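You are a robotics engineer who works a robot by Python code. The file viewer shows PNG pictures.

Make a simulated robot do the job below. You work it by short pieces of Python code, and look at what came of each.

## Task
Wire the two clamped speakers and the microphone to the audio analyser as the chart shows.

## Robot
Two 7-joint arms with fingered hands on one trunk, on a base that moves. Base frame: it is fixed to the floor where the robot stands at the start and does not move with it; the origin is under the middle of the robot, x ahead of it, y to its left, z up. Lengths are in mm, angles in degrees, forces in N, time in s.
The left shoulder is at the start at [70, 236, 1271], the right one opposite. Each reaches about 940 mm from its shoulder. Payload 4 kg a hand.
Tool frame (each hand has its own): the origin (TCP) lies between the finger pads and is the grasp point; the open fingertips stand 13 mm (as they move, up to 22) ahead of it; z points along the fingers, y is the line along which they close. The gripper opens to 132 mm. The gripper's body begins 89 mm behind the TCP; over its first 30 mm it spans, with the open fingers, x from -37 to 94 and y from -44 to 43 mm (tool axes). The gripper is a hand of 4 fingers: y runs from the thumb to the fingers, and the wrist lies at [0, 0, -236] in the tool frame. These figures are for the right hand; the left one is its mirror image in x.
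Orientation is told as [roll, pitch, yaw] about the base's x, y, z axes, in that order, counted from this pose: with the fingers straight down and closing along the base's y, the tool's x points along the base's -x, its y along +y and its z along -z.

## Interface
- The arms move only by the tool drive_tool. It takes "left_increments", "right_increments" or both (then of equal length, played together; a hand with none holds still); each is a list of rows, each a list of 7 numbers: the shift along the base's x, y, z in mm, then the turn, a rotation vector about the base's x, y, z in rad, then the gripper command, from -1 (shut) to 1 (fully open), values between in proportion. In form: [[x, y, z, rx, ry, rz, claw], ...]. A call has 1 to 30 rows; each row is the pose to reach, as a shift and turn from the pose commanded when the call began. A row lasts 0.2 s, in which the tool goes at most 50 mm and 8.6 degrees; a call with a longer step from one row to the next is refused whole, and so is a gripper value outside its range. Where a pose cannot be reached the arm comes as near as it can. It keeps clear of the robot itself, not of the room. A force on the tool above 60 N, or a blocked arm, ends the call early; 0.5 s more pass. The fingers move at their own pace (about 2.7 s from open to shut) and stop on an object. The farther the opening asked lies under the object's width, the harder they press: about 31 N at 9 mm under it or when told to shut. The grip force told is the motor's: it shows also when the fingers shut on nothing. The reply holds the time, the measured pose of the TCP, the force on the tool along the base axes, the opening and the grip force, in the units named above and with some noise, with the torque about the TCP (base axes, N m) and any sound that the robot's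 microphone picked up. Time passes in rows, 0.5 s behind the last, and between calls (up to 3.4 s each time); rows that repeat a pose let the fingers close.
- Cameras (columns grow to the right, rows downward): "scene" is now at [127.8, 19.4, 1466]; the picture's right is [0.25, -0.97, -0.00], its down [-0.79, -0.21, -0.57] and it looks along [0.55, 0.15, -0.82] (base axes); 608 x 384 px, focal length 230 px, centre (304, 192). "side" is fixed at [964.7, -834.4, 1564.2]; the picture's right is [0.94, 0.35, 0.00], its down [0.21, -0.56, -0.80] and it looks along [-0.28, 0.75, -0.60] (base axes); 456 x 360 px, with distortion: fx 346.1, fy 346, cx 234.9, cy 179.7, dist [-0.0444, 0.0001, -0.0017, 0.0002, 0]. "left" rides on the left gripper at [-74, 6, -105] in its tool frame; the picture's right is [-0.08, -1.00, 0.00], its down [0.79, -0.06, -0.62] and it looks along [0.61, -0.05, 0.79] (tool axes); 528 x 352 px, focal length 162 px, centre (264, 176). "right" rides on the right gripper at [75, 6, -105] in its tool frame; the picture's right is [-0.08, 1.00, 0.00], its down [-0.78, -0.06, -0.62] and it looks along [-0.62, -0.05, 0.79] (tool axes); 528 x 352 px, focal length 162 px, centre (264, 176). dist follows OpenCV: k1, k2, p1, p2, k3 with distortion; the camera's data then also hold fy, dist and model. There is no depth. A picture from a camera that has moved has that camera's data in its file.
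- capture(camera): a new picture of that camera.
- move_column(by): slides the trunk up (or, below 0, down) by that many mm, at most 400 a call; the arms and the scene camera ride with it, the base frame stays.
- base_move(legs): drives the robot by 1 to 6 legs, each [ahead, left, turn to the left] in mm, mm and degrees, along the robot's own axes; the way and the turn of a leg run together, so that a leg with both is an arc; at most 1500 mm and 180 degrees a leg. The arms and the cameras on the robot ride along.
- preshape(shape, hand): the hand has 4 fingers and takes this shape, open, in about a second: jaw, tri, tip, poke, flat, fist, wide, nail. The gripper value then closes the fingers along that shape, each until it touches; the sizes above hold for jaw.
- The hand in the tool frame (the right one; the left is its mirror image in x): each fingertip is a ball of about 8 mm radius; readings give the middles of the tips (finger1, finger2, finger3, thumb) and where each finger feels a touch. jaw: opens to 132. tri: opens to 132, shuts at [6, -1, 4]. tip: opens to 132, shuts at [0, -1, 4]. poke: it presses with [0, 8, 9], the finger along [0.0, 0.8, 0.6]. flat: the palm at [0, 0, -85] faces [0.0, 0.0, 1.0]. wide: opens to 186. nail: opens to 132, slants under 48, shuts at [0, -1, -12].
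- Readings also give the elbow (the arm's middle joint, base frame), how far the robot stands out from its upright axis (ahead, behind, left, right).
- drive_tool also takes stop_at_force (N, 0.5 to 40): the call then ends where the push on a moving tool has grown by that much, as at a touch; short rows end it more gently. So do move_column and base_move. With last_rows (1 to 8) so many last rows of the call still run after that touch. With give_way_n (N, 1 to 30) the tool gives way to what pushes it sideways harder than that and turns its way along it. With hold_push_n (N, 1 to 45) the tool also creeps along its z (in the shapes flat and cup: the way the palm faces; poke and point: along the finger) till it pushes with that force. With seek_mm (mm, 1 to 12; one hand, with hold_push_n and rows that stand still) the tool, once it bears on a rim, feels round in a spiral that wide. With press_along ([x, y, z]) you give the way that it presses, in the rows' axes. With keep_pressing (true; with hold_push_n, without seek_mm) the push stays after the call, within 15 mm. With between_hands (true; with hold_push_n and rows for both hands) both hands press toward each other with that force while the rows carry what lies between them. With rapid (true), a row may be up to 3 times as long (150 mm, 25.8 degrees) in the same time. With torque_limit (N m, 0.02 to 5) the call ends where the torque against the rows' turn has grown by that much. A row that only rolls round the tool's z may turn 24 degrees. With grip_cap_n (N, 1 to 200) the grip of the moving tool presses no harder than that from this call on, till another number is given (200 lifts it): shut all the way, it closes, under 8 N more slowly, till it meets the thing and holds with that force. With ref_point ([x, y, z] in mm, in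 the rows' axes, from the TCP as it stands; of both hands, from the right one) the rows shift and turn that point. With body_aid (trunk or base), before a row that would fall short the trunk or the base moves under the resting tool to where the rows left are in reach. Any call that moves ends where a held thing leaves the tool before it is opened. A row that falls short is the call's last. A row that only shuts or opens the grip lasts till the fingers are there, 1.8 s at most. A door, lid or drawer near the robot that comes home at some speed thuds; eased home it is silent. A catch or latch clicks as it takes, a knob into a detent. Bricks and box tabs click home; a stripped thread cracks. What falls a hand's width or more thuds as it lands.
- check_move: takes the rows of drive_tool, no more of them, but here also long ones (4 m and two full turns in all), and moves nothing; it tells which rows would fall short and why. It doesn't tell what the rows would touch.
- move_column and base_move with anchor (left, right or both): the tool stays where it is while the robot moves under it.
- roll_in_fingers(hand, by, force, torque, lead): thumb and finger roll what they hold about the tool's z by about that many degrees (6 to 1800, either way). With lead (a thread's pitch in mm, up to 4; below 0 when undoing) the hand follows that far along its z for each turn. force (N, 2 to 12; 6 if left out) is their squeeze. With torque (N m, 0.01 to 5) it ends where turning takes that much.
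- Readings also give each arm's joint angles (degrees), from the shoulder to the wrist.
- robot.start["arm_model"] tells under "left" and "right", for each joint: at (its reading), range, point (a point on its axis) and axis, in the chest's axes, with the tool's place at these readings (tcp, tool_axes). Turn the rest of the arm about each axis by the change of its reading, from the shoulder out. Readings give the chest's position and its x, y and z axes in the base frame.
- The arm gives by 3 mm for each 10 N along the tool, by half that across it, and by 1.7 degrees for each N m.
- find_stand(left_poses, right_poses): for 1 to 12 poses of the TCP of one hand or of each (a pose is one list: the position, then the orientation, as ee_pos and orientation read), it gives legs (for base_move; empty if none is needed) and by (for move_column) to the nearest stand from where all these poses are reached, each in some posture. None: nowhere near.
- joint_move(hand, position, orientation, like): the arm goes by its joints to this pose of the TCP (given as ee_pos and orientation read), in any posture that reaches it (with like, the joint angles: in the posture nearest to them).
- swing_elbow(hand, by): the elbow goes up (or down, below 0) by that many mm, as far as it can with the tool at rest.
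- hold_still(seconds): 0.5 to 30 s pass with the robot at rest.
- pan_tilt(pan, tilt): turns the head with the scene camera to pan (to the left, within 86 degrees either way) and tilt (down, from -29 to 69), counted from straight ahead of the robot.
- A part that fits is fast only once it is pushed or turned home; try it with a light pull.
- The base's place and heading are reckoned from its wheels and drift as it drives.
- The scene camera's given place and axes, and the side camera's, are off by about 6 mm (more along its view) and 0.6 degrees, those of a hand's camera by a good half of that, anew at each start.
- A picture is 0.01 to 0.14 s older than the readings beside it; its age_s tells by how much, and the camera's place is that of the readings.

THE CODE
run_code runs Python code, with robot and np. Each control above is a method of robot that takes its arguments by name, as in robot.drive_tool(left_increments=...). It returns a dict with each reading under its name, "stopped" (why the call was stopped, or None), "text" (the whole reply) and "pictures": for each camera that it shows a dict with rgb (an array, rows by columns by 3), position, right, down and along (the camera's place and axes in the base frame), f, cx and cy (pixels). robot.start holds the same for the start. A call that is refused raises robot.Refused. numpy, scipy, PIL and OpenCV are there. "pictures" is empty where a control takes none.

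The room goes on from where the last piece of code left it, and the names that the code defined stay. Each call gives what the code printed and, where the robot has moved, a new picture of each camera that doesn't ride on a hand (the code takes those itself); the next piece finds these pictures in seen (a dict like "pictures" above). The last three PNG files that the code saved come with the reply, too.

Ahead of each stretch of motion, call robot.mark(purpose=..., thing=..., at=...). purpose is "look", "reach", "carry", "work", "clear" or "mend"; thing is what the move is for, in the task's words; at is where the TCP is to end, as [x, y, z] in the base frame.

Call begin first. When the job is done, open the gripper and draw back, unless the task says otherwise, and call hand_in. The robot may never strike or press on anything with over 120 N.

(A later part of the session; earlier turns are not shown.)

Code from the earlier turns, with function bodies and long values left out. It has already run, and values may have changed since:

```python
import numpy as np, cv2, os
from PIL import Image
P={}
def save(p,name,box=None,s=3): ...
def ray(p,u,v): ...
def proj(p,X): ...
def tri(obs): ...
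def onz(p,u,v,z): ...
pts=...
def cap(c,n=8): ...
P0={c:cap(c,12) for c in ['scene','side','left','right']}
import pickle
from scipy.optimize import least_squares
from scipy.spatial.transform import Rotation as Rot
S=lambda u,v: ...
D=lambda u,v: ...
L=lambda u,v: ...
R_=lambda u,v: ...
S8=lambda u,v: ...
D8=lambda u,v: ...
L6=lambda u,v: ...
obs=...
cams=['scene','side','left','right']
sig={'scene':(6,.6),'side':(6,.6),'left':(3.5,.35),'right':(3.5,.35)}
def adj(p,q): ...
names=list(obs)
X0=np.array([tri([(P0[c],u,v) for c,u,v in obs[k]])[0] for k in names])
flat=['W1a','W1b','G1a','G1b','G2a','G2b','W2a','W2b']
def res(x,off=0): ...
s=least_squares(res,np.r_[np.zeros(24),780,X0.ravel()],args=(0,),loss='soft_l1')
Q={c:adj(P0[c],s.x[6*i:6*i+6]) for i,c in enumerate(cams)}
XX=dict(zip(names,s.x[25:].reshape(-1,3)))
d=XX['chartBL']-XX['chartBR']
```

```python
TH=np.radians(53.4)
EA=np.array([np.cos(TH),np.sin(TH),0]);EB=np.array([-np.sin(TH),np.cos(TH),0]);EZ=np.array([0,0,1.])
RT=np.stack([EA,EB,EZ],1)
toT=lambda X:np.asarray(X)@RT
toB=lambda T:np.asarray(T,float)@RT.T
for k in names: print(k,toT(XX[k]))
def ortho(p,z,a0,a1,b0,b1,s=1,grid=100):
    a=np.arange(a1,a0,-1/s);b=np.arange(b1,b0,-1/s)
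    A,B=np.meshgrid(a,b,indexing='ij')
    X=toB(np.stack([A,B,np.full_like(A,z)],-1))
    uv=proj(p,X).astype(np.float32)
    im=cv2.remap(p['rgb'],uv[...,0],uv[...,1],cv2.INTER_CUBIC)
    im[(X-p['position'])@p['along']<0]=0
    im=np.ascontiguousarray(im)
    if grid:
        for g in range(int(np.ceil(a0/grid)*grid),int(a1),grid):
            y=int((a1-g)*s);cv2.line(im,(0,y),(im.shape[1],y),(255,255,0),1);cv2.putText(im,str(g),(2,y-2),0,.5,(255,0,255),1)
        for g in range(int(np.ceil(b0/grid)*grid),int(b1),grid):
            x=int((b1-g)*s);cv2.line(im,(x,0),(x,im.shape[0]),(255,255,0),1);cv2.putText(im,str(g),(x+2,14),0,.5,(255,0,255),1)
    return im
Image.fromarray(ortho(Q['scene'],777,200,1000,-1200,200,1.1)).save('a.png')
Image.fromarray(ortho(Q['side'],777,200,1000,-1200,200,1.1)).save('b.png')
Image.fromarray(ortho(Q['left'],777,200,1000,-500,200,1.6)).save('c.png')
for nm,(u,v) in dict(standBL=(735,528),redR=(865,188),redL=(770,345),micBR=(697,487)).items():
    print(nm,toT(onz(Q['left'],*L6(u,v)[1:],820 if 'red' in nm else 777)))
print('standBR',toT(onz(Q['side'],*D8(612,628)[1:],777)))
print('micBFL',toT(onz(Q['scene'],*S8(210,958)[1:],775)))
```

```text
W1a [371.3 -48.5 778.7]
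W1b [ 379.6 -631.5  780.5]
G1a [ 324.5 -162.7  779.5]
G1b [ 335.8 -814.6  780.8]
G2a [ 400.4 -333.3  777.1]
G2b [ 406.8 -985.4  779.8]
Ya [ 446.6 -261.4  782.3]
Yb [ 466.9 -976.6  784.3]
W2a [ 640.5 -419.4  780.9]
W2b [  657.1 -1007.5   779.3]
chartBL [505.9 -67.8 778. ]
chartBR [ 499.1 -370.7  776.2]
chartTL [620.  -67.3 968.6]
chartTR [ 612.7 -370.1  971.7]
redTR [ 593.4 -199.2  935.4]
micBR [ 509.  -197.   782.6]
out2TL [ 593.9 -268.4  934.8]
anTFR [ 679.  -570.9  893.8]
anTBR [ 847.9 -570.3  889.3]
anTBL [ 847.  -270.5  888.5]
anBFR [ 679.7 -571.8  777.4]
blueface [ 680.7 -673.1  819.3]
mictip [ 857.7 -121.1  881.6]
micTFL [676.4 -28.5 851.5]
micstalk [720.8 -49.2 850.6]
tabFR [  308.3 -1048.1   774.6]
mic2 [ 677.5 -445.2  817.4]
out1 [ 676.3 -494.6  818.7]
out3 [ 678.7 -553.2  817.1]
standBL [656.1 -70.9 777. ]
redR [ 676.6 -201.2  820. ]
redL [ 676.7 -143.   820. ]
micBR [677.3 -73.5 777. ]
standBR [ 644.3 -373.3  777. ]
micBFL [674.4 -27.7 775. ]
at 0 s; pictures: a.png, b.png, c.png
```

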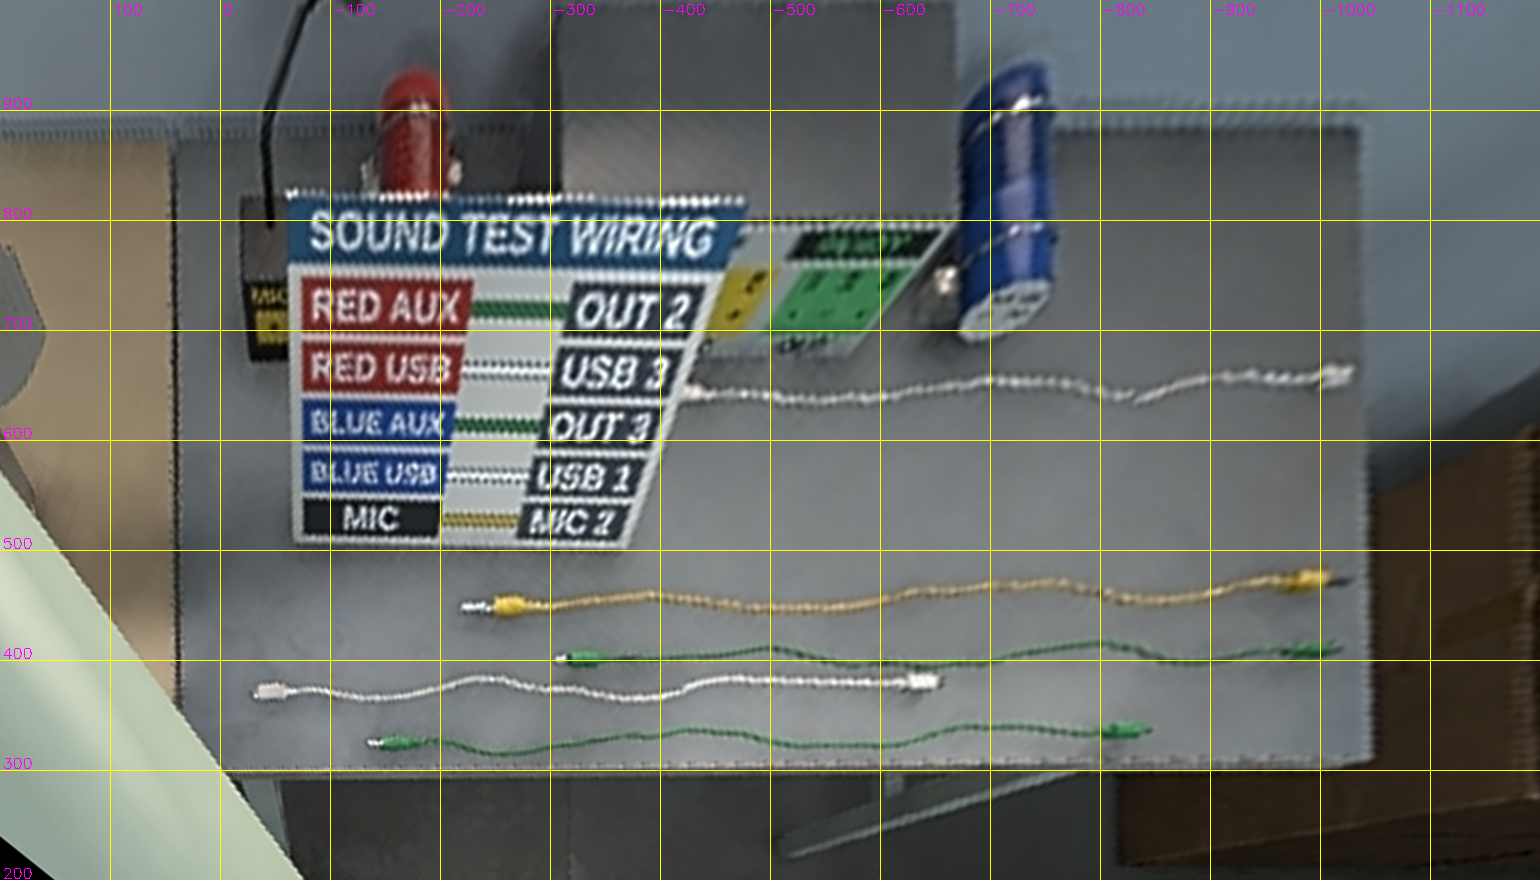

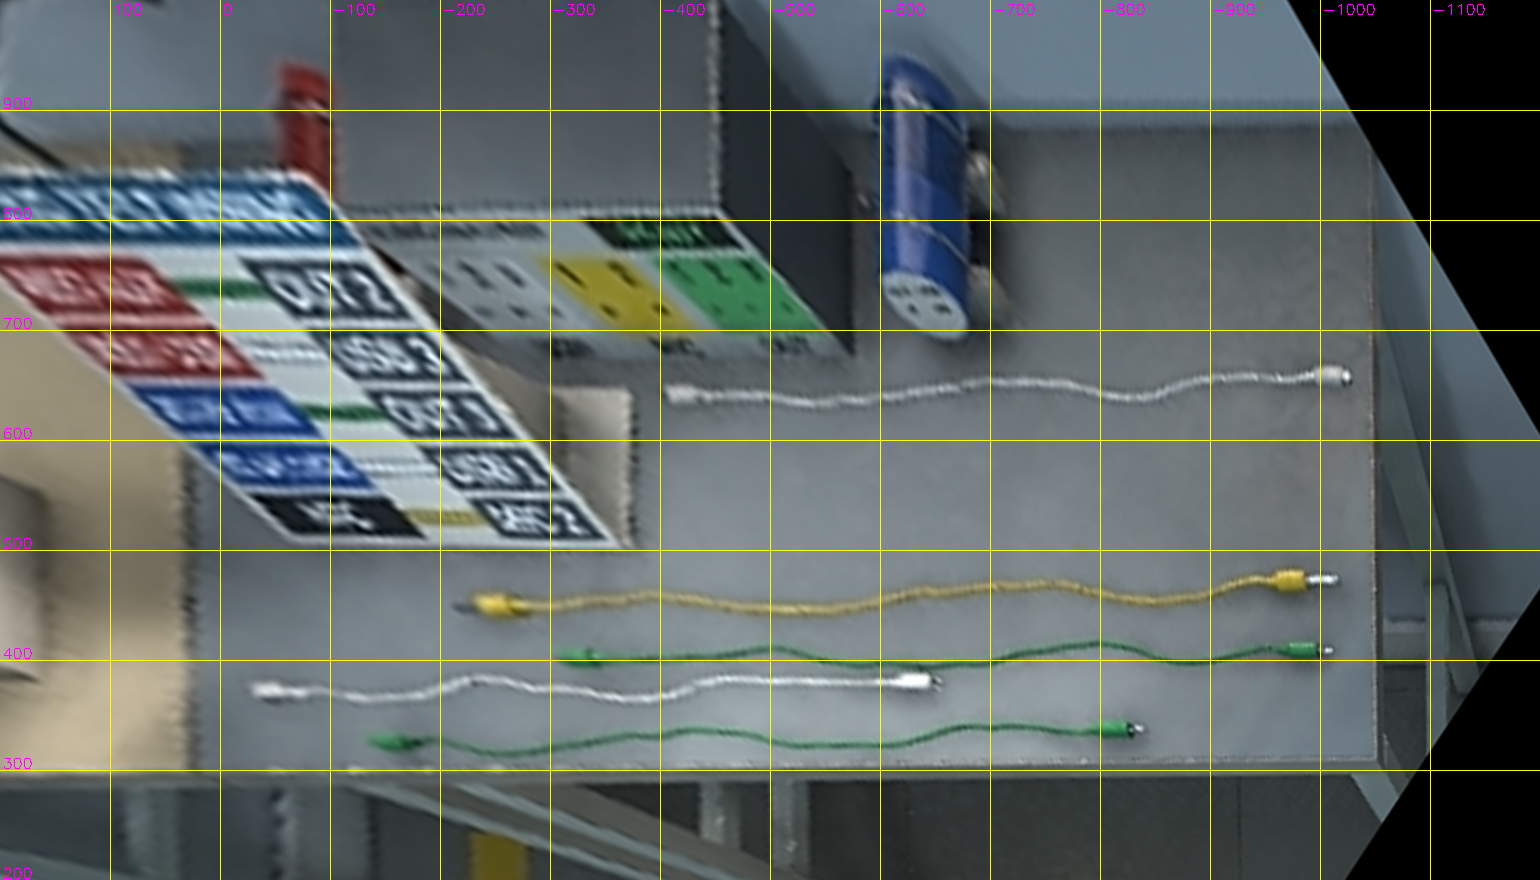

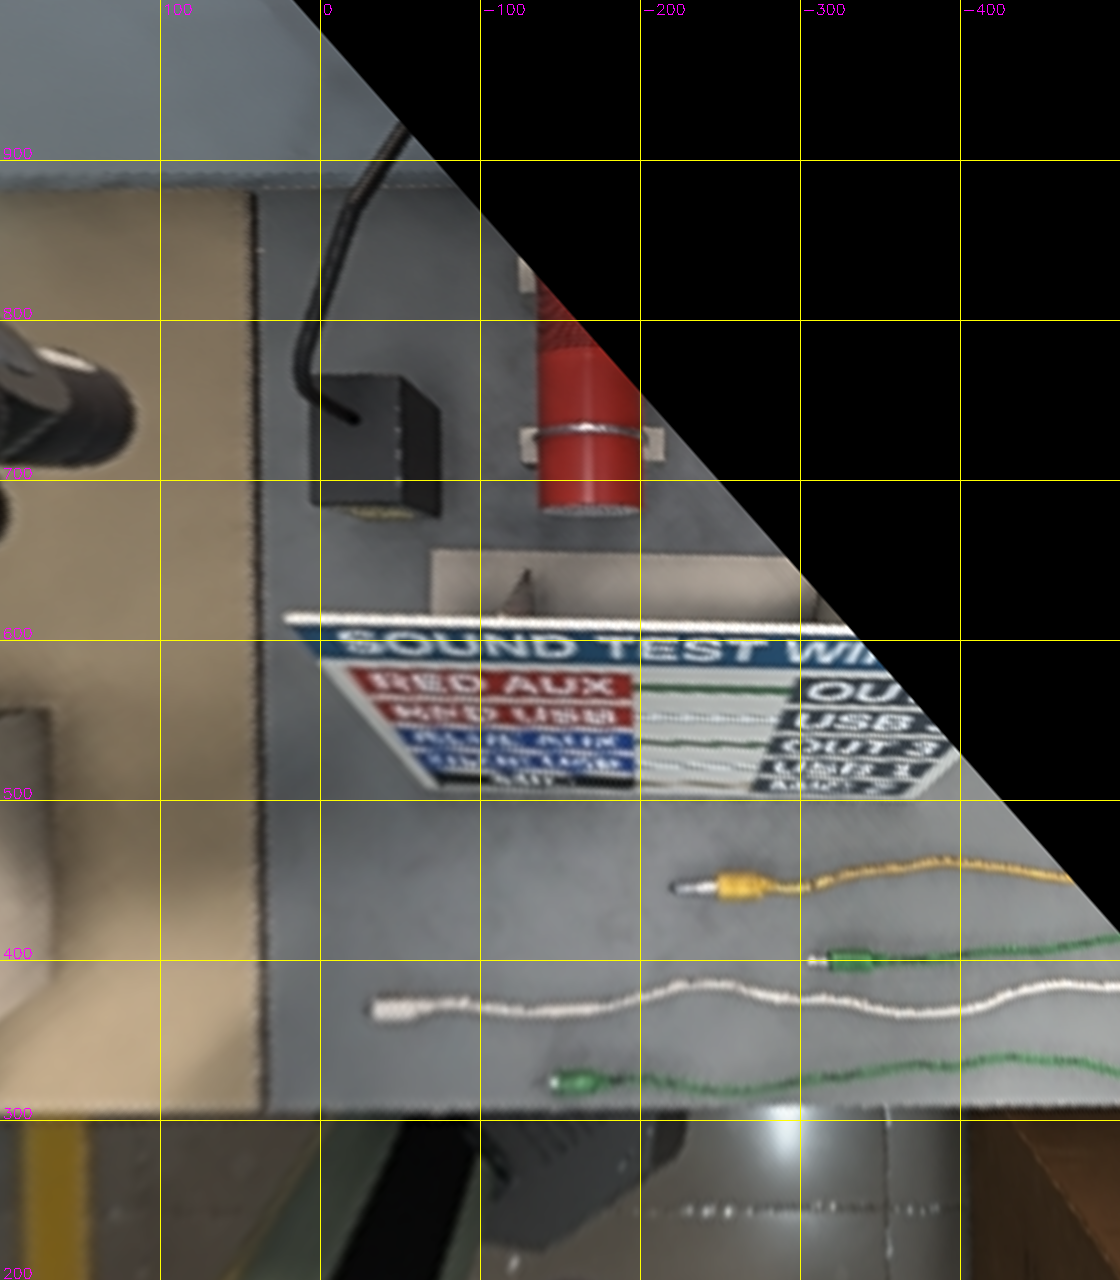

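```python
Image.fromarray(ortho(Q['left'],777,100,1000,-200,1000,1.2)).save('a.png')
save(P0['scene'],'b.png',None,2.6)
save(P0['side'],'c.png',None,3.4)
```

```text
at 0 s; pictures: a.png, b.png, c.png
```

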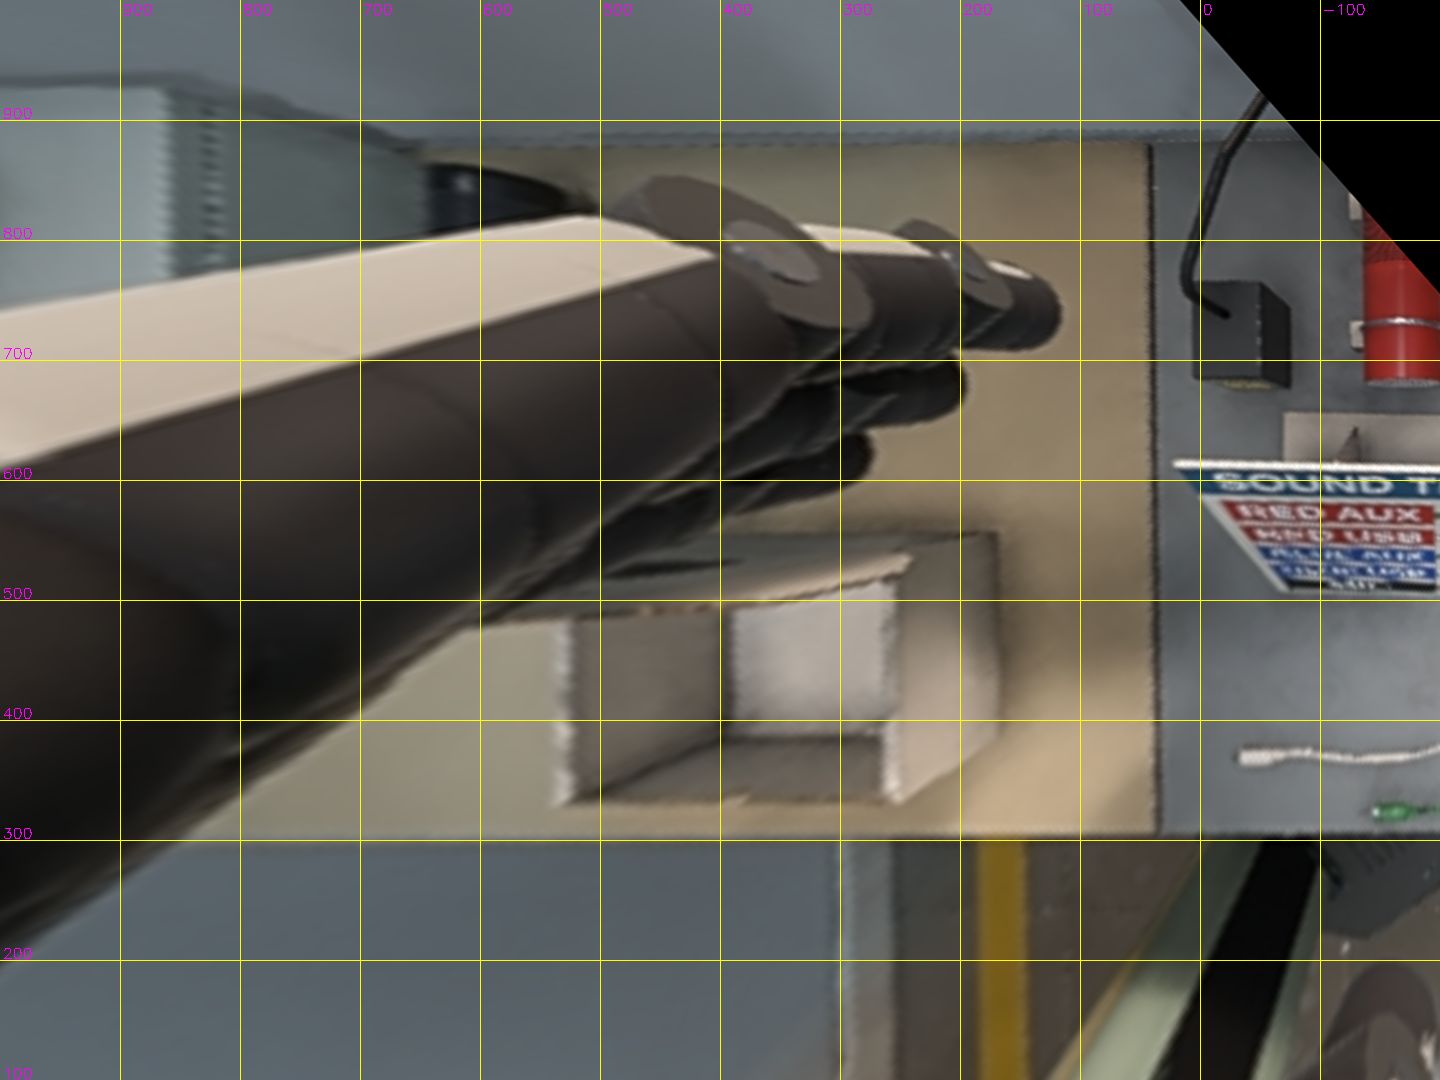

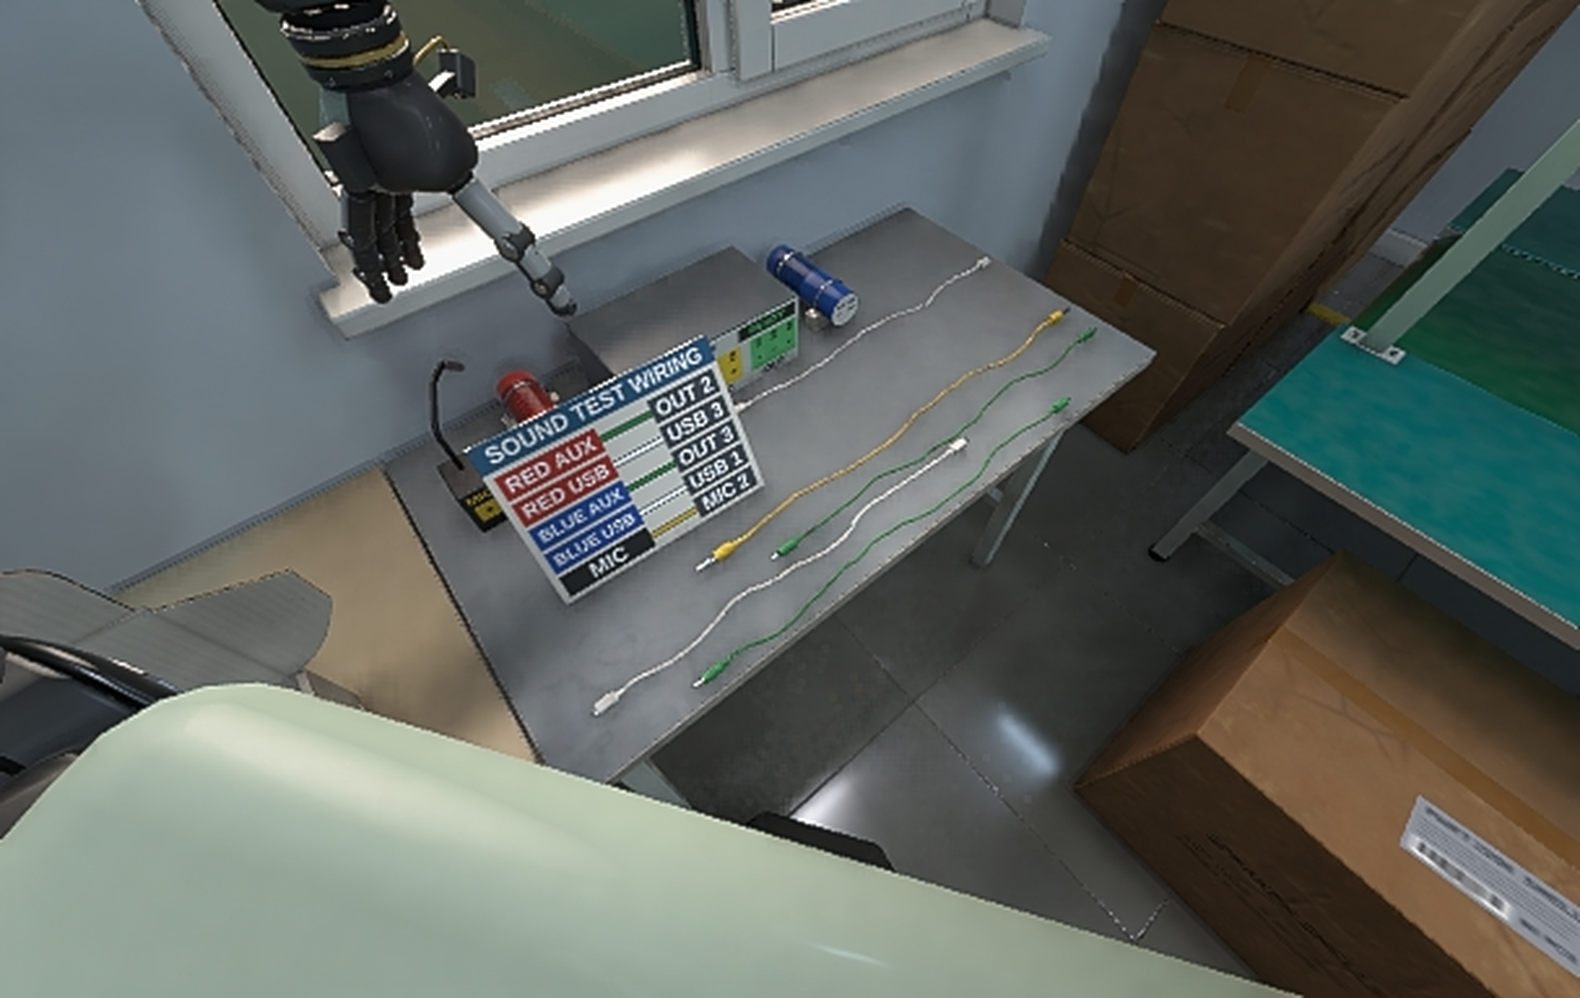

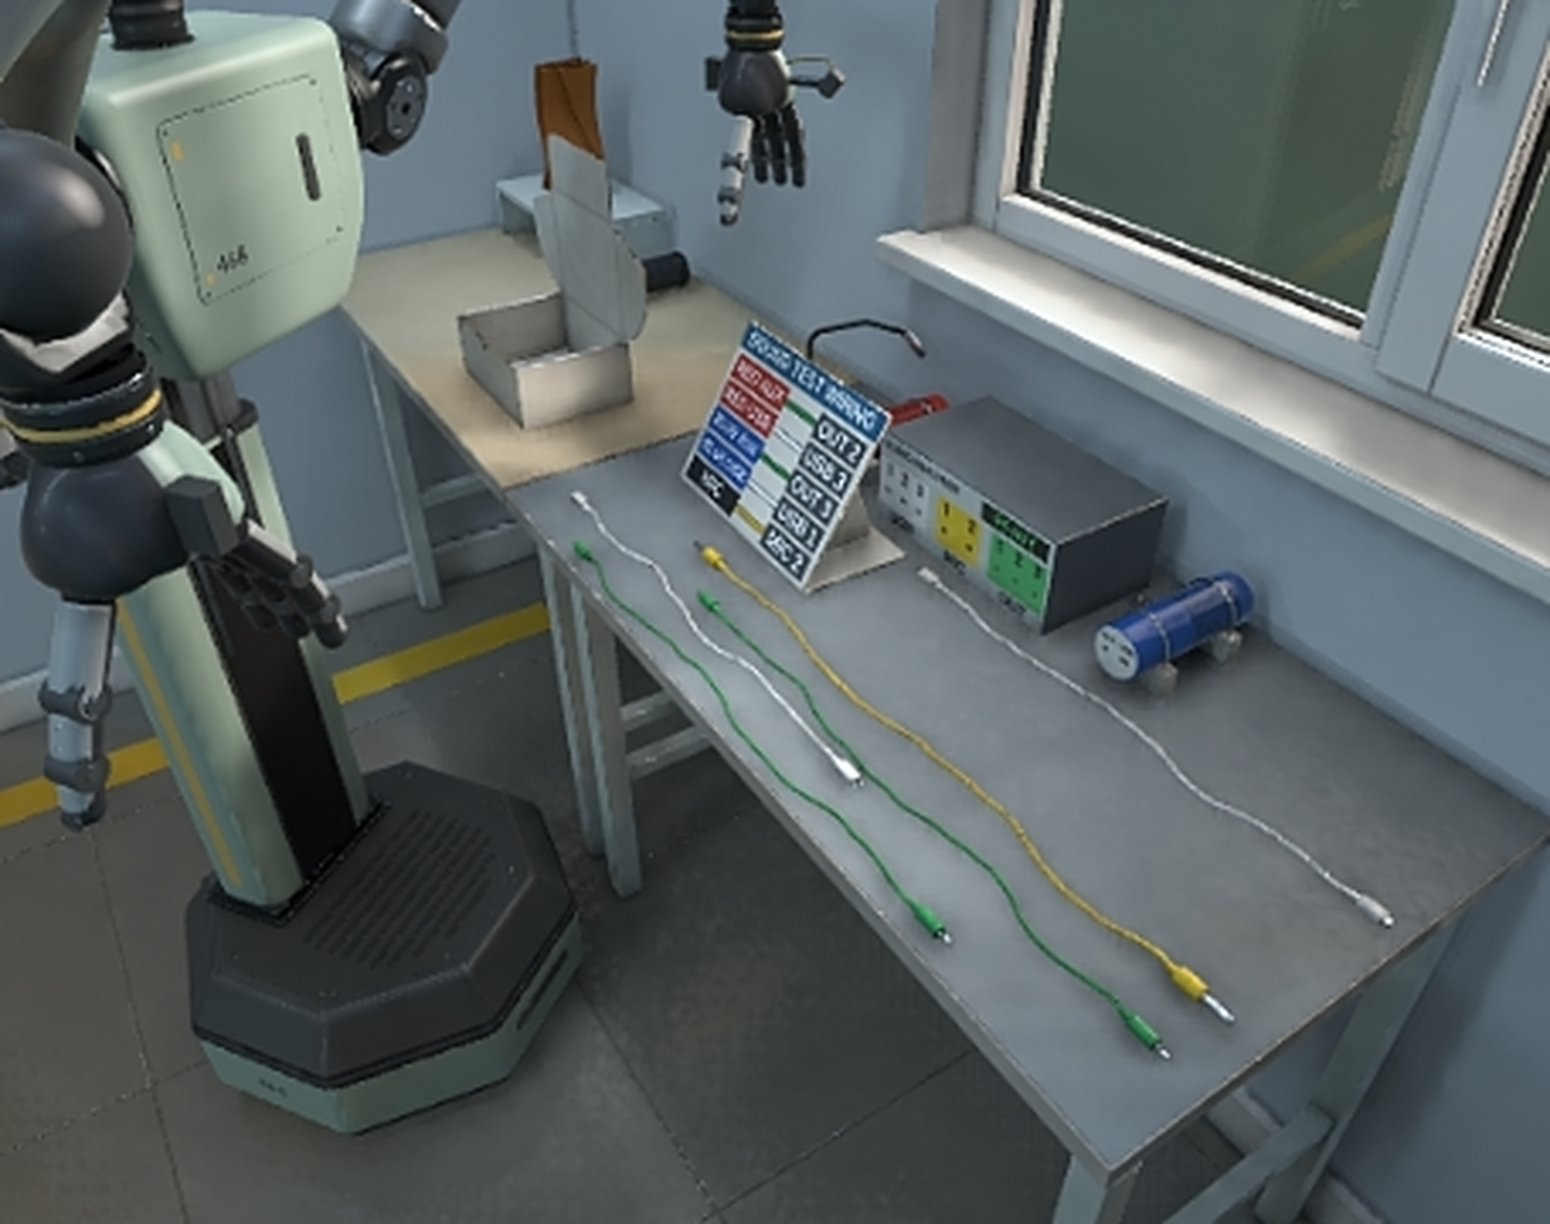

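```python
s26=lambda u,v:(Q['scene'],u/2.6-.5,v/2.6-.5)
d34=lambda u,v:(Q['side'],u/3.4-.5,v/3.4-.5)
r3=lambda u,v:(Q['right'],u/3-.5,v/3-.5)
l3=lambda u,v:(Q['left'],u/3-.5,v/3-.5)
for k,o in dict(sillL=[s26(332,322),d34(878,238),l3(80,133)],sillLb=[s26(345,338),d34(880,262)],greencorner=[s26(1238,422),r3(830,548)],post=[s26(1372,342),r3(692,668)],
   boxtop1=[s26(1195,738),r3(790,183)],lidtop=[s26(292,570),d34(606,162)],micstalktop=[s26(437,378),d34(866,321)],micst2=[s26(434,430),d34(815,335)]).items():
    X,e=tri(o);print(k,toT(X),e)
for k,o in dict(boxfloor=s26(1075,788),boxfloor2=s26(1258,980),tall=s26(1130,452),tall2=s26(1315,305),leg=s26(982,568),gleg=s26(1157,558),legL=d34(627,895),baseFR=d34(520,1050),baseR=d34(355,1135),baseF=d34(583,955)).items():
    print(k,toT(onz(*o,0)))
for z in [400,500,600]: print('boxtop',z,toT(onz(*s26(1195,738),z)),toT(onz(*s26(1338,552),z)))
print('sillR',toT(onz(*s26(1050,35),1060)))
r=robot.hold_still if False else None
import inspect
print([m for m in dir(robot) if not m.startswith('_')])
```

```text
sillL [ 841.   -24.9 1019. ] [0.9, 1.2, 1.3]
sillLb [848.9 -25.1 987.3] [2.5, 2.5]
greencorner [  142.7 -1032.5   749.1] [8.0, 8.0]
post [   94.4 -1408.5   741.4] [7.5, 7.5]
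boxtop1 [-129.5 -705.1  502.8] [4.8, 4.8]
lidtop [ 465.3   48.8 1132.7] [33.2, 33.2]
micstalktop [784.6 -85.  937.3] [1.4, 1.4]
micst2 [726.8 -50.4 917.8] [1.0, 1.0]
boxfloor [-130.  -723.7    0. ]
boxfloor2 [-554.8 -718.7    0. ]
tall [  353.1 -1660.2     0. ]
tall2 [  331.6 -2845.2     0. ]
leg [ 368.8 -983.2    0. ]
gleg [   86.  -1388.4     0. ]
legL [369.6 -40.8   0. ]
baseFR [ 104.4 -219.5    0. ]
baseR [-144.3 -223.     0. ]
baseF [ 255.9 -112.9    0. ]
boxtop 400 [-148.4 -773.3  400. ] [ -134.2 -1333.7   400. ]
boxtop 500 [-125.7 -708.8  500. ] [ -112.7 -1216.4   500. ]
boxtop 600 [-102.9 -644.3  600. ] [  -91.3 -1099.1   600. ]
sillR [  793.6 -1225.4  1060. ]
['Refused', 'start']
at 0 s; pictures: none, as the robot has not moved
```

```python
AM=robot.start['arm_model']
def fk(h,q):
    m=AM[h];R=np.eye(3);t=np.zeros(3);pts=[];axs=[]
    for i in range(7):
        a=R@np.array(m['axis'][i]);a/=np.linalg.norm(a);p=R@np.array(m['point'][i])+t
        pts.append(p);axs.append(a)
        Ri=Rot.from_rotvec(a*np.radians(q[i]-m['at'][i])).as_matrix()
        R=Ri@R;t=Ri@(t-p)+p
    return R@np.array(m['tcp'])+t,R@np.array(m['tool_axes']).T,np.array(pts),np.array(axs)
def ik(h,p,R,q0,w=0.02):
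    rg=np.array(AM[h]['range']);mid=rg.mean(1);hw=(rg[:,1]-rg[:,0])/2
    def f(q):
        P_,R_,_,_=fk(h,q)
        return np.r_[P_-p,Rot.from_matrix(R_@R.T).as_rotvec()*300,w*100*((q-mid)/hw)**3]
    s=least_squares(f,np.clip(q0,rg[:,0]+.1,rg[:,1]-.1),bounds=(rg[:,0],rg[:,1]),max_nfev=60)
    return s.x,np.linalg.norm(s.fun[:6]),np.min(hw-np.abs(s.x-mid))
def plugR(h,yaw,tilt,roll=0):
    # table frame; yaw: direction of the plug from +a toward +b ; camera behind
    d=np.array([np.cos(np.radians(yaw)),np.sin(np.radians(yaw)),0]);t=np.radians(tilt)
    z=d*np.sin(t)-EZ*np.cos(t);f=d*np.cos(t)+EZ*np.sin(t)
    x=-f if h=='right' else f
    R=np.stack([x,np.cross(z,x),z],1)
    return Rot.from_rotvec(d*np.radians(roll)).as_matrix()@R
T=28
poses={'left':{'chart':((605,-219,952),plugR('left',90,0)),
 'W2a':((640,-419,785),plugR('left',90,T)),'Ya':((447,-261,785),plugR('left',90,T)),'G1a':((325,-163,785),plugR('left',90,T)),'W1a':((371,-48,785),plugR('left',90,T)),'G2a':((400,-333,785),plugR('left',90,T)),
 'MIC':((660,-50,820),plugR('left',0,T)),'USB1':((660,-293,820),plugR('left',0,T)),'OUT3':((660,-553,820),plugR('left',0,T)),'BAUX':((660,-660,820),plugR('left',0,T,-40))},
 'right':{'W2b':((650,-900,785),plugR('right',-90,T)),'Yb':((467,-780,785),plugR('right',-90,T)),'G2b':((407,-985,785),plugR('right',-90,T)),'W1b':((380,-631,785),plugR('right',-90,T)),
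 'BUSB':((660,-685,820),plugR('right',0,T)),'MIC2':((660,-445,820),plugR('right',0,T)),'USB3':((660,-355,820),plugR('right',0,T))}}
rng=np.random.default_rng(0)
def best(h,p,R,n=8):
    rg=np.array(AM[h]['range']);out=[]
    for i in range(n):
        q,e,m=ik(h,p,R,rng.uniform(rg[:,0],rg[:,1])*.6+.4*rg.mean(1))
        out.append((e>2,-m,e,q))
    out.sort(key=lambda o:o[:2]);return out[0]
import time;t0=time.time()
for st in [(100,-400,1270)]:
    for h in poses:
        for k,(p,R) in poses[h].items():
            b=best(h,np.array(p)-st,R,6);print(st,h,k,round(b[2],1),round(-b[1]),b[3].round(),fk(h,b[3])[2][3]+st)
print(time.time()-t0)
for h in AM: 
    pts=np.array(AM[h]['point']);print(np.linalg.norm(pts[3]-pts[1]),np.linalg.norm(pts[5]-pts[3]))
```

```text
(100, -400, 1270) left chart 0.0 11 [ 110.   34. -119.  106.  -69.   11.  161.] [ 457.1    5.7 1359.1]
(100, -400, 1270) left W2a 0.0 5 [  39.  -14.  -51.   53.    8. -110.   38.] [ 389.1 -274.6 1026.2]
(100, -400, 1270) left Ya 46.3 0 [   6.   22.  -50.  114.    0. -115.   48.] [218.6 -57.  942.9]
(100, -400, 1270) left G1a 17.3 0 [ -13.   41.  -48.  134.    0. -115.   55.] [126.7  45.3 994.7]
(100, -400, 1270) left W1a 0.0 6 [ -23.   44.  -25.  132.   12. -109.   28.] [  93.7   67.  1019.9]
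(100, -400, 1270) left G2a 64.5 0 [   7.   17.  -61.  112.    0. -115.   58.] [221.3 -87.2 935. ]
(100, -400, 1270) left MIC 0.0 35 [ 50.  65. -72. 105. -49. -33.  22.] [ 304.9  138.6 1168.6]
(100, -400, 1270) left USB1 0.0 29 [ 10.  10. -24. 106. -22. -86. -42.] [ 254.6 -116.3  936.7]
(100, -400, 1270) left OUT3 0.0 14 [ 36.  -9. -57.  74. -27. -85.  -6.] [ 380.3 -243.2 1006.9]
(100, -400, 1270) left BAUX 0.0 23 [ 47.  -0. -77.  73. -22. -39.  32.] [ 423.5 -198.2 1037.8]
(100, -400, 1270) right W2b 0.0 18 [ 18.  27.  -9.  81.   4. -97.  -4.] [ 290.3 -790.2  983.7]
(100, -400, 1270) right Yb 0.0 6 [ -11.   33.  -15.  119.    5. -109.   16.] [ 139.6 -816.7  973.6]
(100, -400, 1270) right G2b 0.0 15 [ 42.  84. -79. 109. -69. -41. 116.] [ 214.6 -978.  1225.5]
(100, -400, 1270) right W1b 22.7 0 [  -9.   35.  -43.  128.   -0. -115.   47.] [ 145.7 -817.9  973.9]
(100, -400, 1270) right BUSB 0.0 32 [ 57.  58. -79. 107. -52. -39.  32.] [ 344.6 -914.9 1162.3]
(100, -400, 1270) right MIC2 0.0 28 [ 16.  10. -38. 102.  -6. -87. -45.] [ 286.  -675.8  945.6]
(100, -400, 1270) right USB3 0.0 27 [ 25.   4. -49.  92. -11. -88. -29.] [ 333.4 -634.5  964.6]
15.383265495300293
348.77124308061866 320.1402348971463
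348.745953381541 320.1841032905912
at 0 s; pictures: none, as the robot has not moved
```

```python
def rodr(a,t):
    K=np.array([[0,-a[2],a[1]],[a[2],0,-a[0]],[-a[1],a[0],0]]);return np.eye(3)+np.sin(t)*K+(1-np.cos(t))*K@K
AMn={h:dict(axis=[np.array(a)/np.linalg.norm(a) for a in AM[h]['axis']],point=np.array(AM[h]['point']),at=np.array(AM[h]['at']),tcp=np.array(AM[h]['tcp']),R=Rot.from_matrix(np.array(AM[h]['tool_axes']).T).as_matrix(),rg=np.array(AM[h]['range'])) for h in AM}
def fk(h,q):
    m=AMn[h];R=np.eye(3);t=np.zeros(3);pts=[];axs=[]
    for i in range(7):
        a=R@m['axis'][i];p=R@m['point'][i]+t
        pts.append(p);axs.append(a)
        Ri=rodr(a,np.radians(q[i]-m['at'][i]))
        R=Ri@R;t=Ri@(t-p)+p
    return R@m['tcp']+t,R@m['R'],np.array(pts),np.array(axs)
def ik(h,p,R,q0,it=40,k=0.3):
    rg=AMn[h]['rg'];mid=rg.mean(1);hw=(rg[:,1]-rg[:,0])/2;q=np.clip(np.array(q0,float),rg[:,0],rg[:,1])
    for i in range(it):
        P_,R_,pts,axs=fk(h,q)
        e=np.r_[p-P_,Rot.from_matrix(R@R_.T).as_rotvec()*250]
        J=np.vstack([np.cross(axs,P_-pts).T,axs.T*250])
        Jp=J.T@np.linalg.inv(J@J.T+100*np.eye(6))
        g=-((q-mid)/hw)**7*k*(i<it-5)
        dq=Jp@e+(np.eye(7)-Jp@J)@g
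        dq*=min(1,.4/max(1e-9,np.abs(dq).max()))
        q=np.clip(q+np.degrees(dq),rg[:,0],rg[:,1])
    P_,R_,_,_=fk(h,q)
    return q,np.linalg.norm(np.r_[p-P_,Rot.from_matrix(R@R_.T).as_rotvec()*250]),np.min(hw-np.abs(q-mid))
T=25
bs=[-50,-160,-260,-350,-450,-550,-650,-750,-850,-1000]
t0=time.time()
for st in [(100,-400,1270),(100,-400,1170)]:
    print(st,bs)
    for h in ['left','right']:
        for a,yaw in [(660,0),(640,90),(400,90),(325,90),(640,-90),(400,-90),(325,-90)]:
            row=[]
            for b in bs:
                o=best(h,np.array([a,b,800])-st,plugR(h,yaw,T),4)
                row.append(' --' if o[2]>2 else '%3d'%-o[1])
            print(h,a,yaw,'\t',' '.join(row))
print(time.time()-t0)
```

```text
(100, -400, 1270) [-50, -160, -260, -350, -450, -550, -650, -750, -850, -1000]
left 660 0 	  39  30  30  28  18  13  --  --  --  --
left 640 90 	   6   1  --   0   5  --  --  --  --  --
left 400 90 	   1  --  --  --  --  --  --  --  --  --
left 325 90 	   4  --  --  --  --  --  --  --  --  --
left 640 -90 	   7  29  22  23  23  23   3  --  --  --
left 400 -90 	  25  16  14  16  23  23  16   0  --  --
left 325 -90 	  17   7   5   7  16  22  13   0  --  --
right 660 0 	  --  --  14  24  28  22  --  19  45  33
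right 640 90 	  --   6  22  31  30  24  30  18  24   8
right 400 90 	   0   3  22  23  16  14  18  26  15  20
right 325 90 	   0  15  22  15   7   4   8  17  31  40
right 640 -90 	  --  --  --   4  --   0   1   6  11  25
right 400 -90 	  --  --  --  --  --  --  --   2  11  19
right 325 -90 	  --  --  --  --  --  --  --   4   8  24
(100, -400, 1170) [-50, -160, -260, -350, -450, -550, -650, -750, -850, -1000]
left 660 0 	  17  16  17  16  15  10  --  --  --  --
left 640 90 	  --  --   3  --  --  --  --  --  --  --
left 400 90 	  --  --  --  --  --  --  --  --  --  --
left 325 90 	  --  --   4   3  --  --  --  --  --  --
left 640 -90 	  18  20  23  22  23  22  --  --  --  --
left 400 -90 	  14   4   0  --  12  24  13  --  --  --
left 325 -90 	   6  --  --  --  --  17   7  --  --  --
right 660 0 	  --  --   8  13  16  17  16  23  28  24
right 640 90 	  --  11  24  25  23  --  22  16  14   9
right 400 90 	  --  14  23  12   3   0   5  15  28  25
right 325 90 	  --   7  15  --  --  --  --   5  19  33
right 640 -90 	  --  --  --  --  --  --  --  --  --  10
right 400 -90 	  --  --  --  --   8  --  --  --   5  21
right 325 -90 	  --  --  --  --  --  --  --  --  --   7
25.70044493675232
at 0 s; pictures: none, as the robot has not moved
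```

```python
T=25
t0=time.time()
for st in [(170,-400,1330),(170,-400,1420)]:
    print(st,bs)
    for h in ['left','right']:
        for a,yaw in [(660,0),(640,90),(450,90),(400,90),(325,90),(640,-90),(450,-90),(400,-90),(325,-90)]:
            row=[]
            for b in bs:
                o=best(h,np.array([a,b,800])-st,plugR(h,yaw,T),4)
                row.append(' --' if o[2]>2 else '%3d'%-o[1])
            print(h,a,yaw,'\t',' '.join(row))
for st in [(170,-400,1270),(200,-400,1270),(200,-400,1330)]:
  for h in ['left','right']:
    for yaw in [90,-90]:
        R=rodr(EB*0+np.array([0,1.,0]),np.radians(28))@plugR(h,yaw,0)
        out=[]
        for p in [(607,-219,952),(785,-420,1072)]:
            o=best(h,np.array(p)-st,R,8);out.append((round(o[2]),round(-o[1]),o[3].round()))
        print(st,h,yaw,R[:,2].round(2),out)
```

```text
(170, -400, 1330) [-50, -160, -260, -350, -450, -550, -650, -750, -850, -1000]
left 660 0 	  37  32  35  24  31  12   0  --  --  --
left 640 90 	   6   5   2   1   6  --  --  --  --  --
left 450 90 	  11   2  --  --  --  --  --  --  --  --
left 400 90 	  15   3  --  --  --  --  --  --  --  --
left 325 90 	  10   5  --  --  --  --  --  --  --  --
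left 640 -90 	   5   9  --  22  35  28   9  --  --  --
left 450 -90 	  31   7  21  22  29  29  18   1  --  --
left 400 -90 	  26  18  15  18  25  32  18   3  --  --
left 325 -90 	  21   1   9  12  19  29  18   4  --  --
right 660 0 	  --   1  17  24  36  34  35  38  45  47
right 640 90 	  --   1  29  35  21  30  29  19  28  17
right 450 90 	   1  19  33  26  22  19  24  31  34  --
right 400 90 	   3  19  26  24  17  15  19  20  38  39
right 325 90 	   4  21   6  19  12  10  14  21  33  40
right 640 -90 	  --  --  --   6   2   3   6  10  16  31
right 450 -90 	  --  --  --  --  --  10   3  --  22  31
right 400 -90 	  --  --  --  --   4  --   5  15  19  33
right 325 -90 	  --  --  --  --  --  --   7   1  14  28
(170, -400, 1420) [-50, -160, -260, -350, -450, -550, -650, -750, -850, -1000]
left 660 0 	  52  45  50  45  30  15  --  --  --  --
left 640 90 	  27  20  17  17   3  --  --  --  --  --
left 450 90 	  25  --  10   5   7  --  --  --  --  --
left 400 90 	  27  17   8   5   6  --  --  --  --  --
left 325 90 	  14  17   8   4   4   3  --  --  --  --
left 640 -90 	  24  11  42  35  38  20  --  --  --  --
left 450 -90 	   6  38  36  38  43  34  18  --  --  --
left 400 -90 	  42  34  32  33  39  35  16   1  --  --
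left 325 -90 	  36  28  27  28  --  36  21   2  --  --
right 660 0 	  --  --  16  31  31  51  49  52  59  59
right 640 90 	  --   2  24  38  43  41  29  36  33  --
right 450 90 	  --  19  32  44  34  36  38  47  38  40
right 400 90 	   1  21  36  39  34  32  34  35  53  31
right 325 90 	   4  23  36  34  27  26  29  18  25  58
right 640 -90 	  --  --  --   3  15   2  --  25  35  37
right 450 -90 	  --  --   1   8   6  10  16  25  30  44
right 400 -90 	  --  --   4   6   6   9  18  27  34  47
right 325 -90 	  --  --   6   5   5  10  18  27  30  42
(170, -400, 1270) left 90 [-0.5  0.  -0.9] [(0, 9, array([ 108.,   25., -125.,   93.,  -75.,   40.,  150.])), (176, 0, array([ 107.,  -21., -147.,   25.,  -23.,  106.,  172.]))]
(170, -400, 1270) left -90 [-0.5  0.  -0.9] [(0, 11, array([ 110.,   24., -128.,   94.,  -73.,   42.,  -28.])), (659, 0, array([  68.,  -23.,   29.,   25.,   -0.,  107., -140.]))]
(170, -400, 1270) right 90 [-0.5  0.  -0.9] [(63, 0, array([ 107.,  -23., -138.,   53.,  -44.,   71.,    7.])), (88, 0, array([ 102.,  -10., -147.,   25.,   32.,  108.,   52.]))]
(170, -400, 1270) right -90 [-0.5  0.  -0.9] [(624, 8, array([ 58., -15., -51.,  25.,   3., 107., -35.])), (692, 0, array([170., 147., 147., 126., -84.,  47., 172.]))]
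(200, -400, 1270) left 90 [-0.5  0.  -0.9] [(0, 9, array([ 108.,   29., -123.,  101.,  -75.,   37.,  155.])), (690, 4, array([ 67., -19.,  35.,  25.,  -1., 108.,  18.]))]
(200, -400, 1270) left -90 [-0.5  0.  -0.9] [(0, 12, array([ 110.,   28., -126.,  101.,  -72.,   39.,  -24.])), (113, 0, array([ 115.,  -16., -147.,   45.,   -4.,   95.,   21.]))]
(200, -400, 1270) right 90 [-0.5  0.  -0.9] [(927, 0, array([ -66.,  147.,   98.,  105.,   18., -115.,  152.])), (213, 0, array([104., -23., 147.,  32., -68., 115., -56.]))]
(200, -400, 1270) right -90 [-0.5  0.  -0.9] [(181, 0, array([  37.,  -23.,  -32.,   69.,   20., -115.,   27.])), (161, 0, array([  96.,  -23.,  -21.,    2.,   57., -115.,  -39.]))]
(200, -400, 1330) left 90 [-0.5  0.  -0.9] [(0, 9, array([  99.,   28., -121.,   96.,  -75.,   30.,  153.])), (115, 0, array([  68.,  -21.,  -19.,   34.,   31., -115.,   -4.]))]
(200, -400, 1330) left -90 [-0.5  0.  -0.9] [(0, 13, array([ 101.,   27., -125.,   97.,  -71.,   32.,  -25.])), (323, 0, array([-65., 147.,  35.,  71., -39.,  68.,  -4.]))]
(200, -400, 1330) right 90 [-0.5  0.  -0.9] [(386, 0, array([-66., 147.,  59.,  92., -45.,  39.,  14.])), (127, 0, array([ 112.,  -15., -147.,   49.,  -28.,   89.,   -4.]))]
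(200, -400, 1330) right -90 [-0.5  0.  -0.9] [(713, 7, array([ 43., -16., -38.,  31., -14., 108., -18.])), (128, 0, array([ 110.,  -17., -147.,   45.,  -38.,   91.,  167.]))]
at 0 s; pictures: none, as the robot has not moved
```

```python
def chartR(h,slant,lean=30):
    u=np.array([np.sin(np.radians(lean)),0,np.cos(np.radians(lean))]);bb=np.array([0,1.,0])
    s=np.radians(slant);z=-(np.cos(s)*u+np.sin(s)*bb)   # slant>0: wrist to the left
    up=np.cos(s)*(-bb)+np.sin(s)*u                        # in-plane, toward right/up for slant>0
    if slant<0 or (slant==0 and h=='right'): up=-up
    x=up if h=='right' else -up                            # camera on the upper side
    return np.stack([x,np.cross(z,x),z],1)
seeds={'left':[[110,30,-120,100,-70,35,0],[60,70,-80,100,-40,-40,0],[80,20,-90,60,-20,-60,0],[60,10,-70,50,0,-90,0],[110,30,-120,60,70,-60,0]],}
seeds['right']=seeds['left']
def best2(h,p,R):
    out=[]
    for s_ in seeds[h]:
        for j7 in [-100,0,100]:
            q0=np.array(s_,float);q0[6]=j7
            q,e,m=ik(h,p,R,q0,30);out.append((e>2,-m,e,q))
    out.sort(key=lambda o:o[:3]);return out[0]
for st in [(170,-380,1330),(170,-380,1420),(220,-380,1330),(220,-380,1420),(280,-380,1420)]:
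  for h,sl,ln in [('left',0,30),('left',40,30),('left',50,30),('left',40,20),('right',-40,30)]:
        R=chartR(h,sl,ln);out=[]
        for p in [(602,-219,945),(780,-400 if h=='left' else -440,1066)]:
            o=best2(h,np.array(p)-st,R);out.append((round(o[2]),round(-o[1]),o[3].round()))
        print(st,h,sl,ln,out)
```

```text
(170, -380, 1330) left 0 30 [(0, 9, array([  97.,   21., -123.,   86.,  -75.,   36.,  150.])), (6, 0, array([  81.,  -22.,    8.,    6.,    0., -115.,   23.]))]
(170, -380, 1330) left 40 30 [(0, 22, array([  78.,   50., -100.,   91.,  -62.,   40.,  143.])), (0, 18, array([  94.,    2., -118.,   35.,  -66.,   73.,  144.]))]
(170, -380, 1330) left 50 30 [(0, 29, array([ 72.,  55., -97.,  91., -55.,  44., 143.])), (0, 14, array([ 87.,  12., -98.,  42., -70.,  60., 142.]))]
(170, -380, 1330) left 40 20 [(0, 28, array([ 78.,  56., -99., 100., -56.,  31., 143.])), (0, 15, array([ 91.,  14., -97.,  51., -69.,  46., 143.]))]
(170, -380, 1330) right -40 30 [(0, 13, array([ 60.,   9., -72.,  74., -71.,  12., 158.])), (0, 18, array([  96.,   11., -124.,   41.,  -66.,   77.,  140.]))]
(170, -380, 1420) left 0 30 [(0, 9, array([  85.,   18., -121.,   75.,  -75.,   28.,  144.])), (16, 2, array([  75.,  -21.,    5.,    4.,    0., -108.,   21.]))]
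(170, -380, 1420) left 40 30 [(0, 26, array([  69.,   44., -102.,   78.,  -58.,   39.,  136.])), (0, 21, array([  84.,   -2., -125.,   26.,  -55.,   76.,  147.]))]
(170, -380, 1420) left 50 30 [(0, 33, array([  65.,   47., -100.,   78.,  -51.,   45.,  136.])), (0, 22, array([  80.,    5., -108.,   29.,  -62.,   67.,  139.]))]
(170, -380, 1420) left 40 20 [(0, 33, array([  68.,   50., -100.,   89.,  -51.,   29.,  136.])), (0, 17, array([ 82.,   9., -99.,  42., -67.,  45., 136.]))]
(170, -380, 1420) right -40 30 [(0, 17, array([ 55.,   5., -76.,  59., -67.,  13., 145.])), (0, 19, array([  86.,    6., -128.,   31.,  -58.,   78.,  140.]))]
(220, -380, 1330) left 0 30 [(0, 10, array([  96.,   27., -119.,   99.,  -74.,   30.,  158.])), (101, 0, array([ 109.,  -20., -147.,   45.,  -39.,   91.,  170.]))]
(220, -380, 1330) left 40 30 [(0, 24, array([ 76.,  57., -99., 102., -59.,  35., 148.])), (0, 13, array([ 89.,  17., -95.,  59., -71.,  49., 150.]))]
(220, -380, 1330) left 50 30 [(0, 26, array([ 62.,  61., -86., 101., -58.,  38., 144.])), (0, 14, array([ 79.,  24., -81.,  65., -70.,  43., 151.]))]
(220, -380, 1330) left 40 20 [(0, 26, array([ 69.,  62., -90., 110., -58.,  25., 144.])), (0, 15, array([ 85.,  23., -86.,  72., -69.,  34., 151.]))]
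(220, -380, 1330) right -40 30 [(0, 12, array([  95.,    6., -132.,   94.,   -4.,   27., -160.])), (0, 14, array([  93.,   25., -103.,   63.,  -70.,   56.,  145.]))]
(220, -380, 1420) left 0 30 [(0, 10, array([  83.,   25., -117.,   88.,  -74.,   22.,  151.])), (0, 0, array([  73.,  -18.,   23.,    2.,  -52., -114.,   71.]))]
(220, -380, 1420) left 40 30 [(0, 29, array([  67.,   51., -101.,   91.,  -55.,   33.,  140.])), (0, 15, array([ 81.,  13., -98.,  50., -69.,  48., 142.]))]
(220, -380, 1420) left 50 30 [(0, 33, array([  62.,   54., -101.,   89.,  -46.,   40.,  139.])), (0, 18, array([ 74.,  20., -86.,  56., -66.,  43., 143.]))]
(220, -380, 1420) left 40 20 [(0, 34, array([  66.,   56., -102.,   99.,  -47.,   25.,  138.])), (0, 18, array([ 77.,  21., -88.,  65., -66.,  31., 144.]))]
(220, -380, 1420) right -40 30 [(0, 17, array([ 48.,   9., -72.,  73., -67.,   4., 150.])), (0, 16, array([  84.,   21., -104.,   54.,  -68.,   53.,  138.]))]
(280, -380, 1420) left 0 30 [(0, 11, array([  80.,   30., -114.,  101.,  -73.,   15.,  159.])), (0, 6, array([  98.,  -17., -139.,   47.,  -72.,   66.,  147.]))]
(280, -380, 1420) left 40 30 [(0, 29, array([  64.,   58., -103.,  103.,  -50.,   28.,  143.])), (0, 15, array([ 74.,  24., -85.,  73., -69.,  33., 151.]))]
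(280, -380, 1420) left 50 30 [(0, 34, array([ 49.,  61., -88., 100., -50.,  32., 136.])), (0, 19, array([ 65.,  29., -77.,  77., -65.,  32., 151.]))]
(280, -380, 1420) left 40 20 [(0, 34, array([ 55.,  63., -91., 109., -50.,  17., 137.])), (0, 19, array([ 71.,  29., -81.,  84., -65.,  22., 152.]))]
(280, -380, 1420) right -40 30 [(0, 17, array([ 41.,  13., -69.,  86., -67.,  -4., 154.])), (0, 17, array([ 78.,  33., -93.,  76., -67.,  40., 147.]))]
at 0 s; pictures: none, as the robot has not moved
```

```python
goal=toB([170,-380,0])[:2]-np.array([-1,2.4]);th=TH-np.radians(.1)
c,s_=np.cos(-th/2),np.sin(-th/2)
v=np.array([[c,-s_],[s_,c]])@goal/(np.sin(th/2)/(th/2))
print(v,np.degrees(th))
robot.mark(purpose='reach',thing='chart',at=[float(x) for x in toB([698,-902,1307])])
r=robot.base_move(legs=[[float(v[0]),float(v[1]),float(np.degrees(th))]])
print(r['text'])
if not r['stopped']:
    r=robot.move_column(by=130);print(r['text'])
```

```text
[ 334.6 -275.2] 53.3
time_s: 3.4
left_ee_pos: [398.8, 506.5, 1161.8]
left_orientation: [-0.1, 0.1, 51.6]
left_force: [-0.2, -0.5, 0.2]
left_moment: [-0.01, 0.03, 0.0]
left_finger_gap: 131.7
left_finger_force: 0.0
left_shape: jaw
left_fingertips: [[-22.3, 74.7, 5.3], [-0.1, 73.5, 4.9], [23.5, 74.1, 4.6], [0.3, -75.8, 3.8]]
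left_joint angles: [-16.6, 138.6, 20.9, 110.2, -67.5, 41.3, -134.6]
left_elbow: [152.7, 329.8, 1519.0]
right_ee_pos: [1141.1, -2.0, 1176.3]
right_orientation: [-0.1, 0.1, 51.6]
right_force: [-0.6, 0.4, -0.7]
right_moment: [0.01, -0.02, -0.04]
right_finger_gap: 131.8
right_finger_force: 0.0
right_shape: jaw
right_fingertips: [[22.7, 73.9, 5.1], [-0.1, 73.5, 4.4], [-23.4, 73.9, 5.1], [0.4, -74.8, 4.3]]
right_joint angles: [135.8, 5.0, 119.6, 77.8, 67.4, 51.4, 99.1]
right_elbow: [830.7, -24.4, 1506.1]
trunk travel left (down, up): [-750.0, 190.0]
robot x, y, heading: [405.1, -88.6, 51.5]
stands out: [578.0, 288.0, 540.0, 610.0]
chest position: [406.2, -88.0, 1271.9]
chest axes: [[0.6214, 0.7835, -0.0034], [-0.7835, 0.6214, 0.0001], [0.0022, 0.0026, 1.0]]
head pan, tilt: [14.8, 54.9]
time_s: 5.5
left_ee_pos: [399.5, 506.4, 1291.6]
left_orientation: [-0.1, 0.1, 51.6]
left_force: [-0.3, -1.4, 0.0]
left_moment: [0.02, 0.0, 0.04]
left_finger_gap: 131.7
left_finger_force: 0.1
left_shape: jaw
left_fingertips: [[-22.3, 74.7, 5.3], [-0.1, 73.5, 4.9], [23.5, 74.1, 4.6], [0.3, -75.8, 3.8]]
left_joint angles: [-16.6, 138.8, 21.0, 110.0, -67.6, 41.5, -134.7]
left_elbow: [151.9, 330.3, 1648.8]
right_ee_pos: [1142.9, -1.3, 1305.8]
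right_orientation: [-0.1, 0.1, 51.6]
right_force: [0.0, 0.3, -0.2]
right_moment: [-0.04, -0.02, -0.03]
right_finger_gap: 131.8
right_finger_force: 0.1
right_shape: jaw
right_fingertips: [[22.7, 73.9, 5.1], [-0.1, 73.5, 4.4], [-23.4, 73.9, 5.1], [0.4, -74.8, 4.3]]
right_joint angles: [135.9, 5.1, 119.6, 77.6, 67.5, 51.6, 99.1]
right_elbow: [831.9, -21.4, 1635.9]
trunk travel left (down, up): [-880.0, 60.0]
robot x, y, heading: [405.0, -88.6, 51.5]
stands out: [578.0, 288.0, 540.0, 610.0]
chest position: [406.8, -86.3, 1398.6]
chest axes: [[0.6213, 0.7836, -0.0036], [-0.7836, 0.6213, -0.0001], [0.0021, 0.0028, 1.0]]
head pan, tilt: [14.8, 54.9]
at 5 s; pictures: scene, side
```

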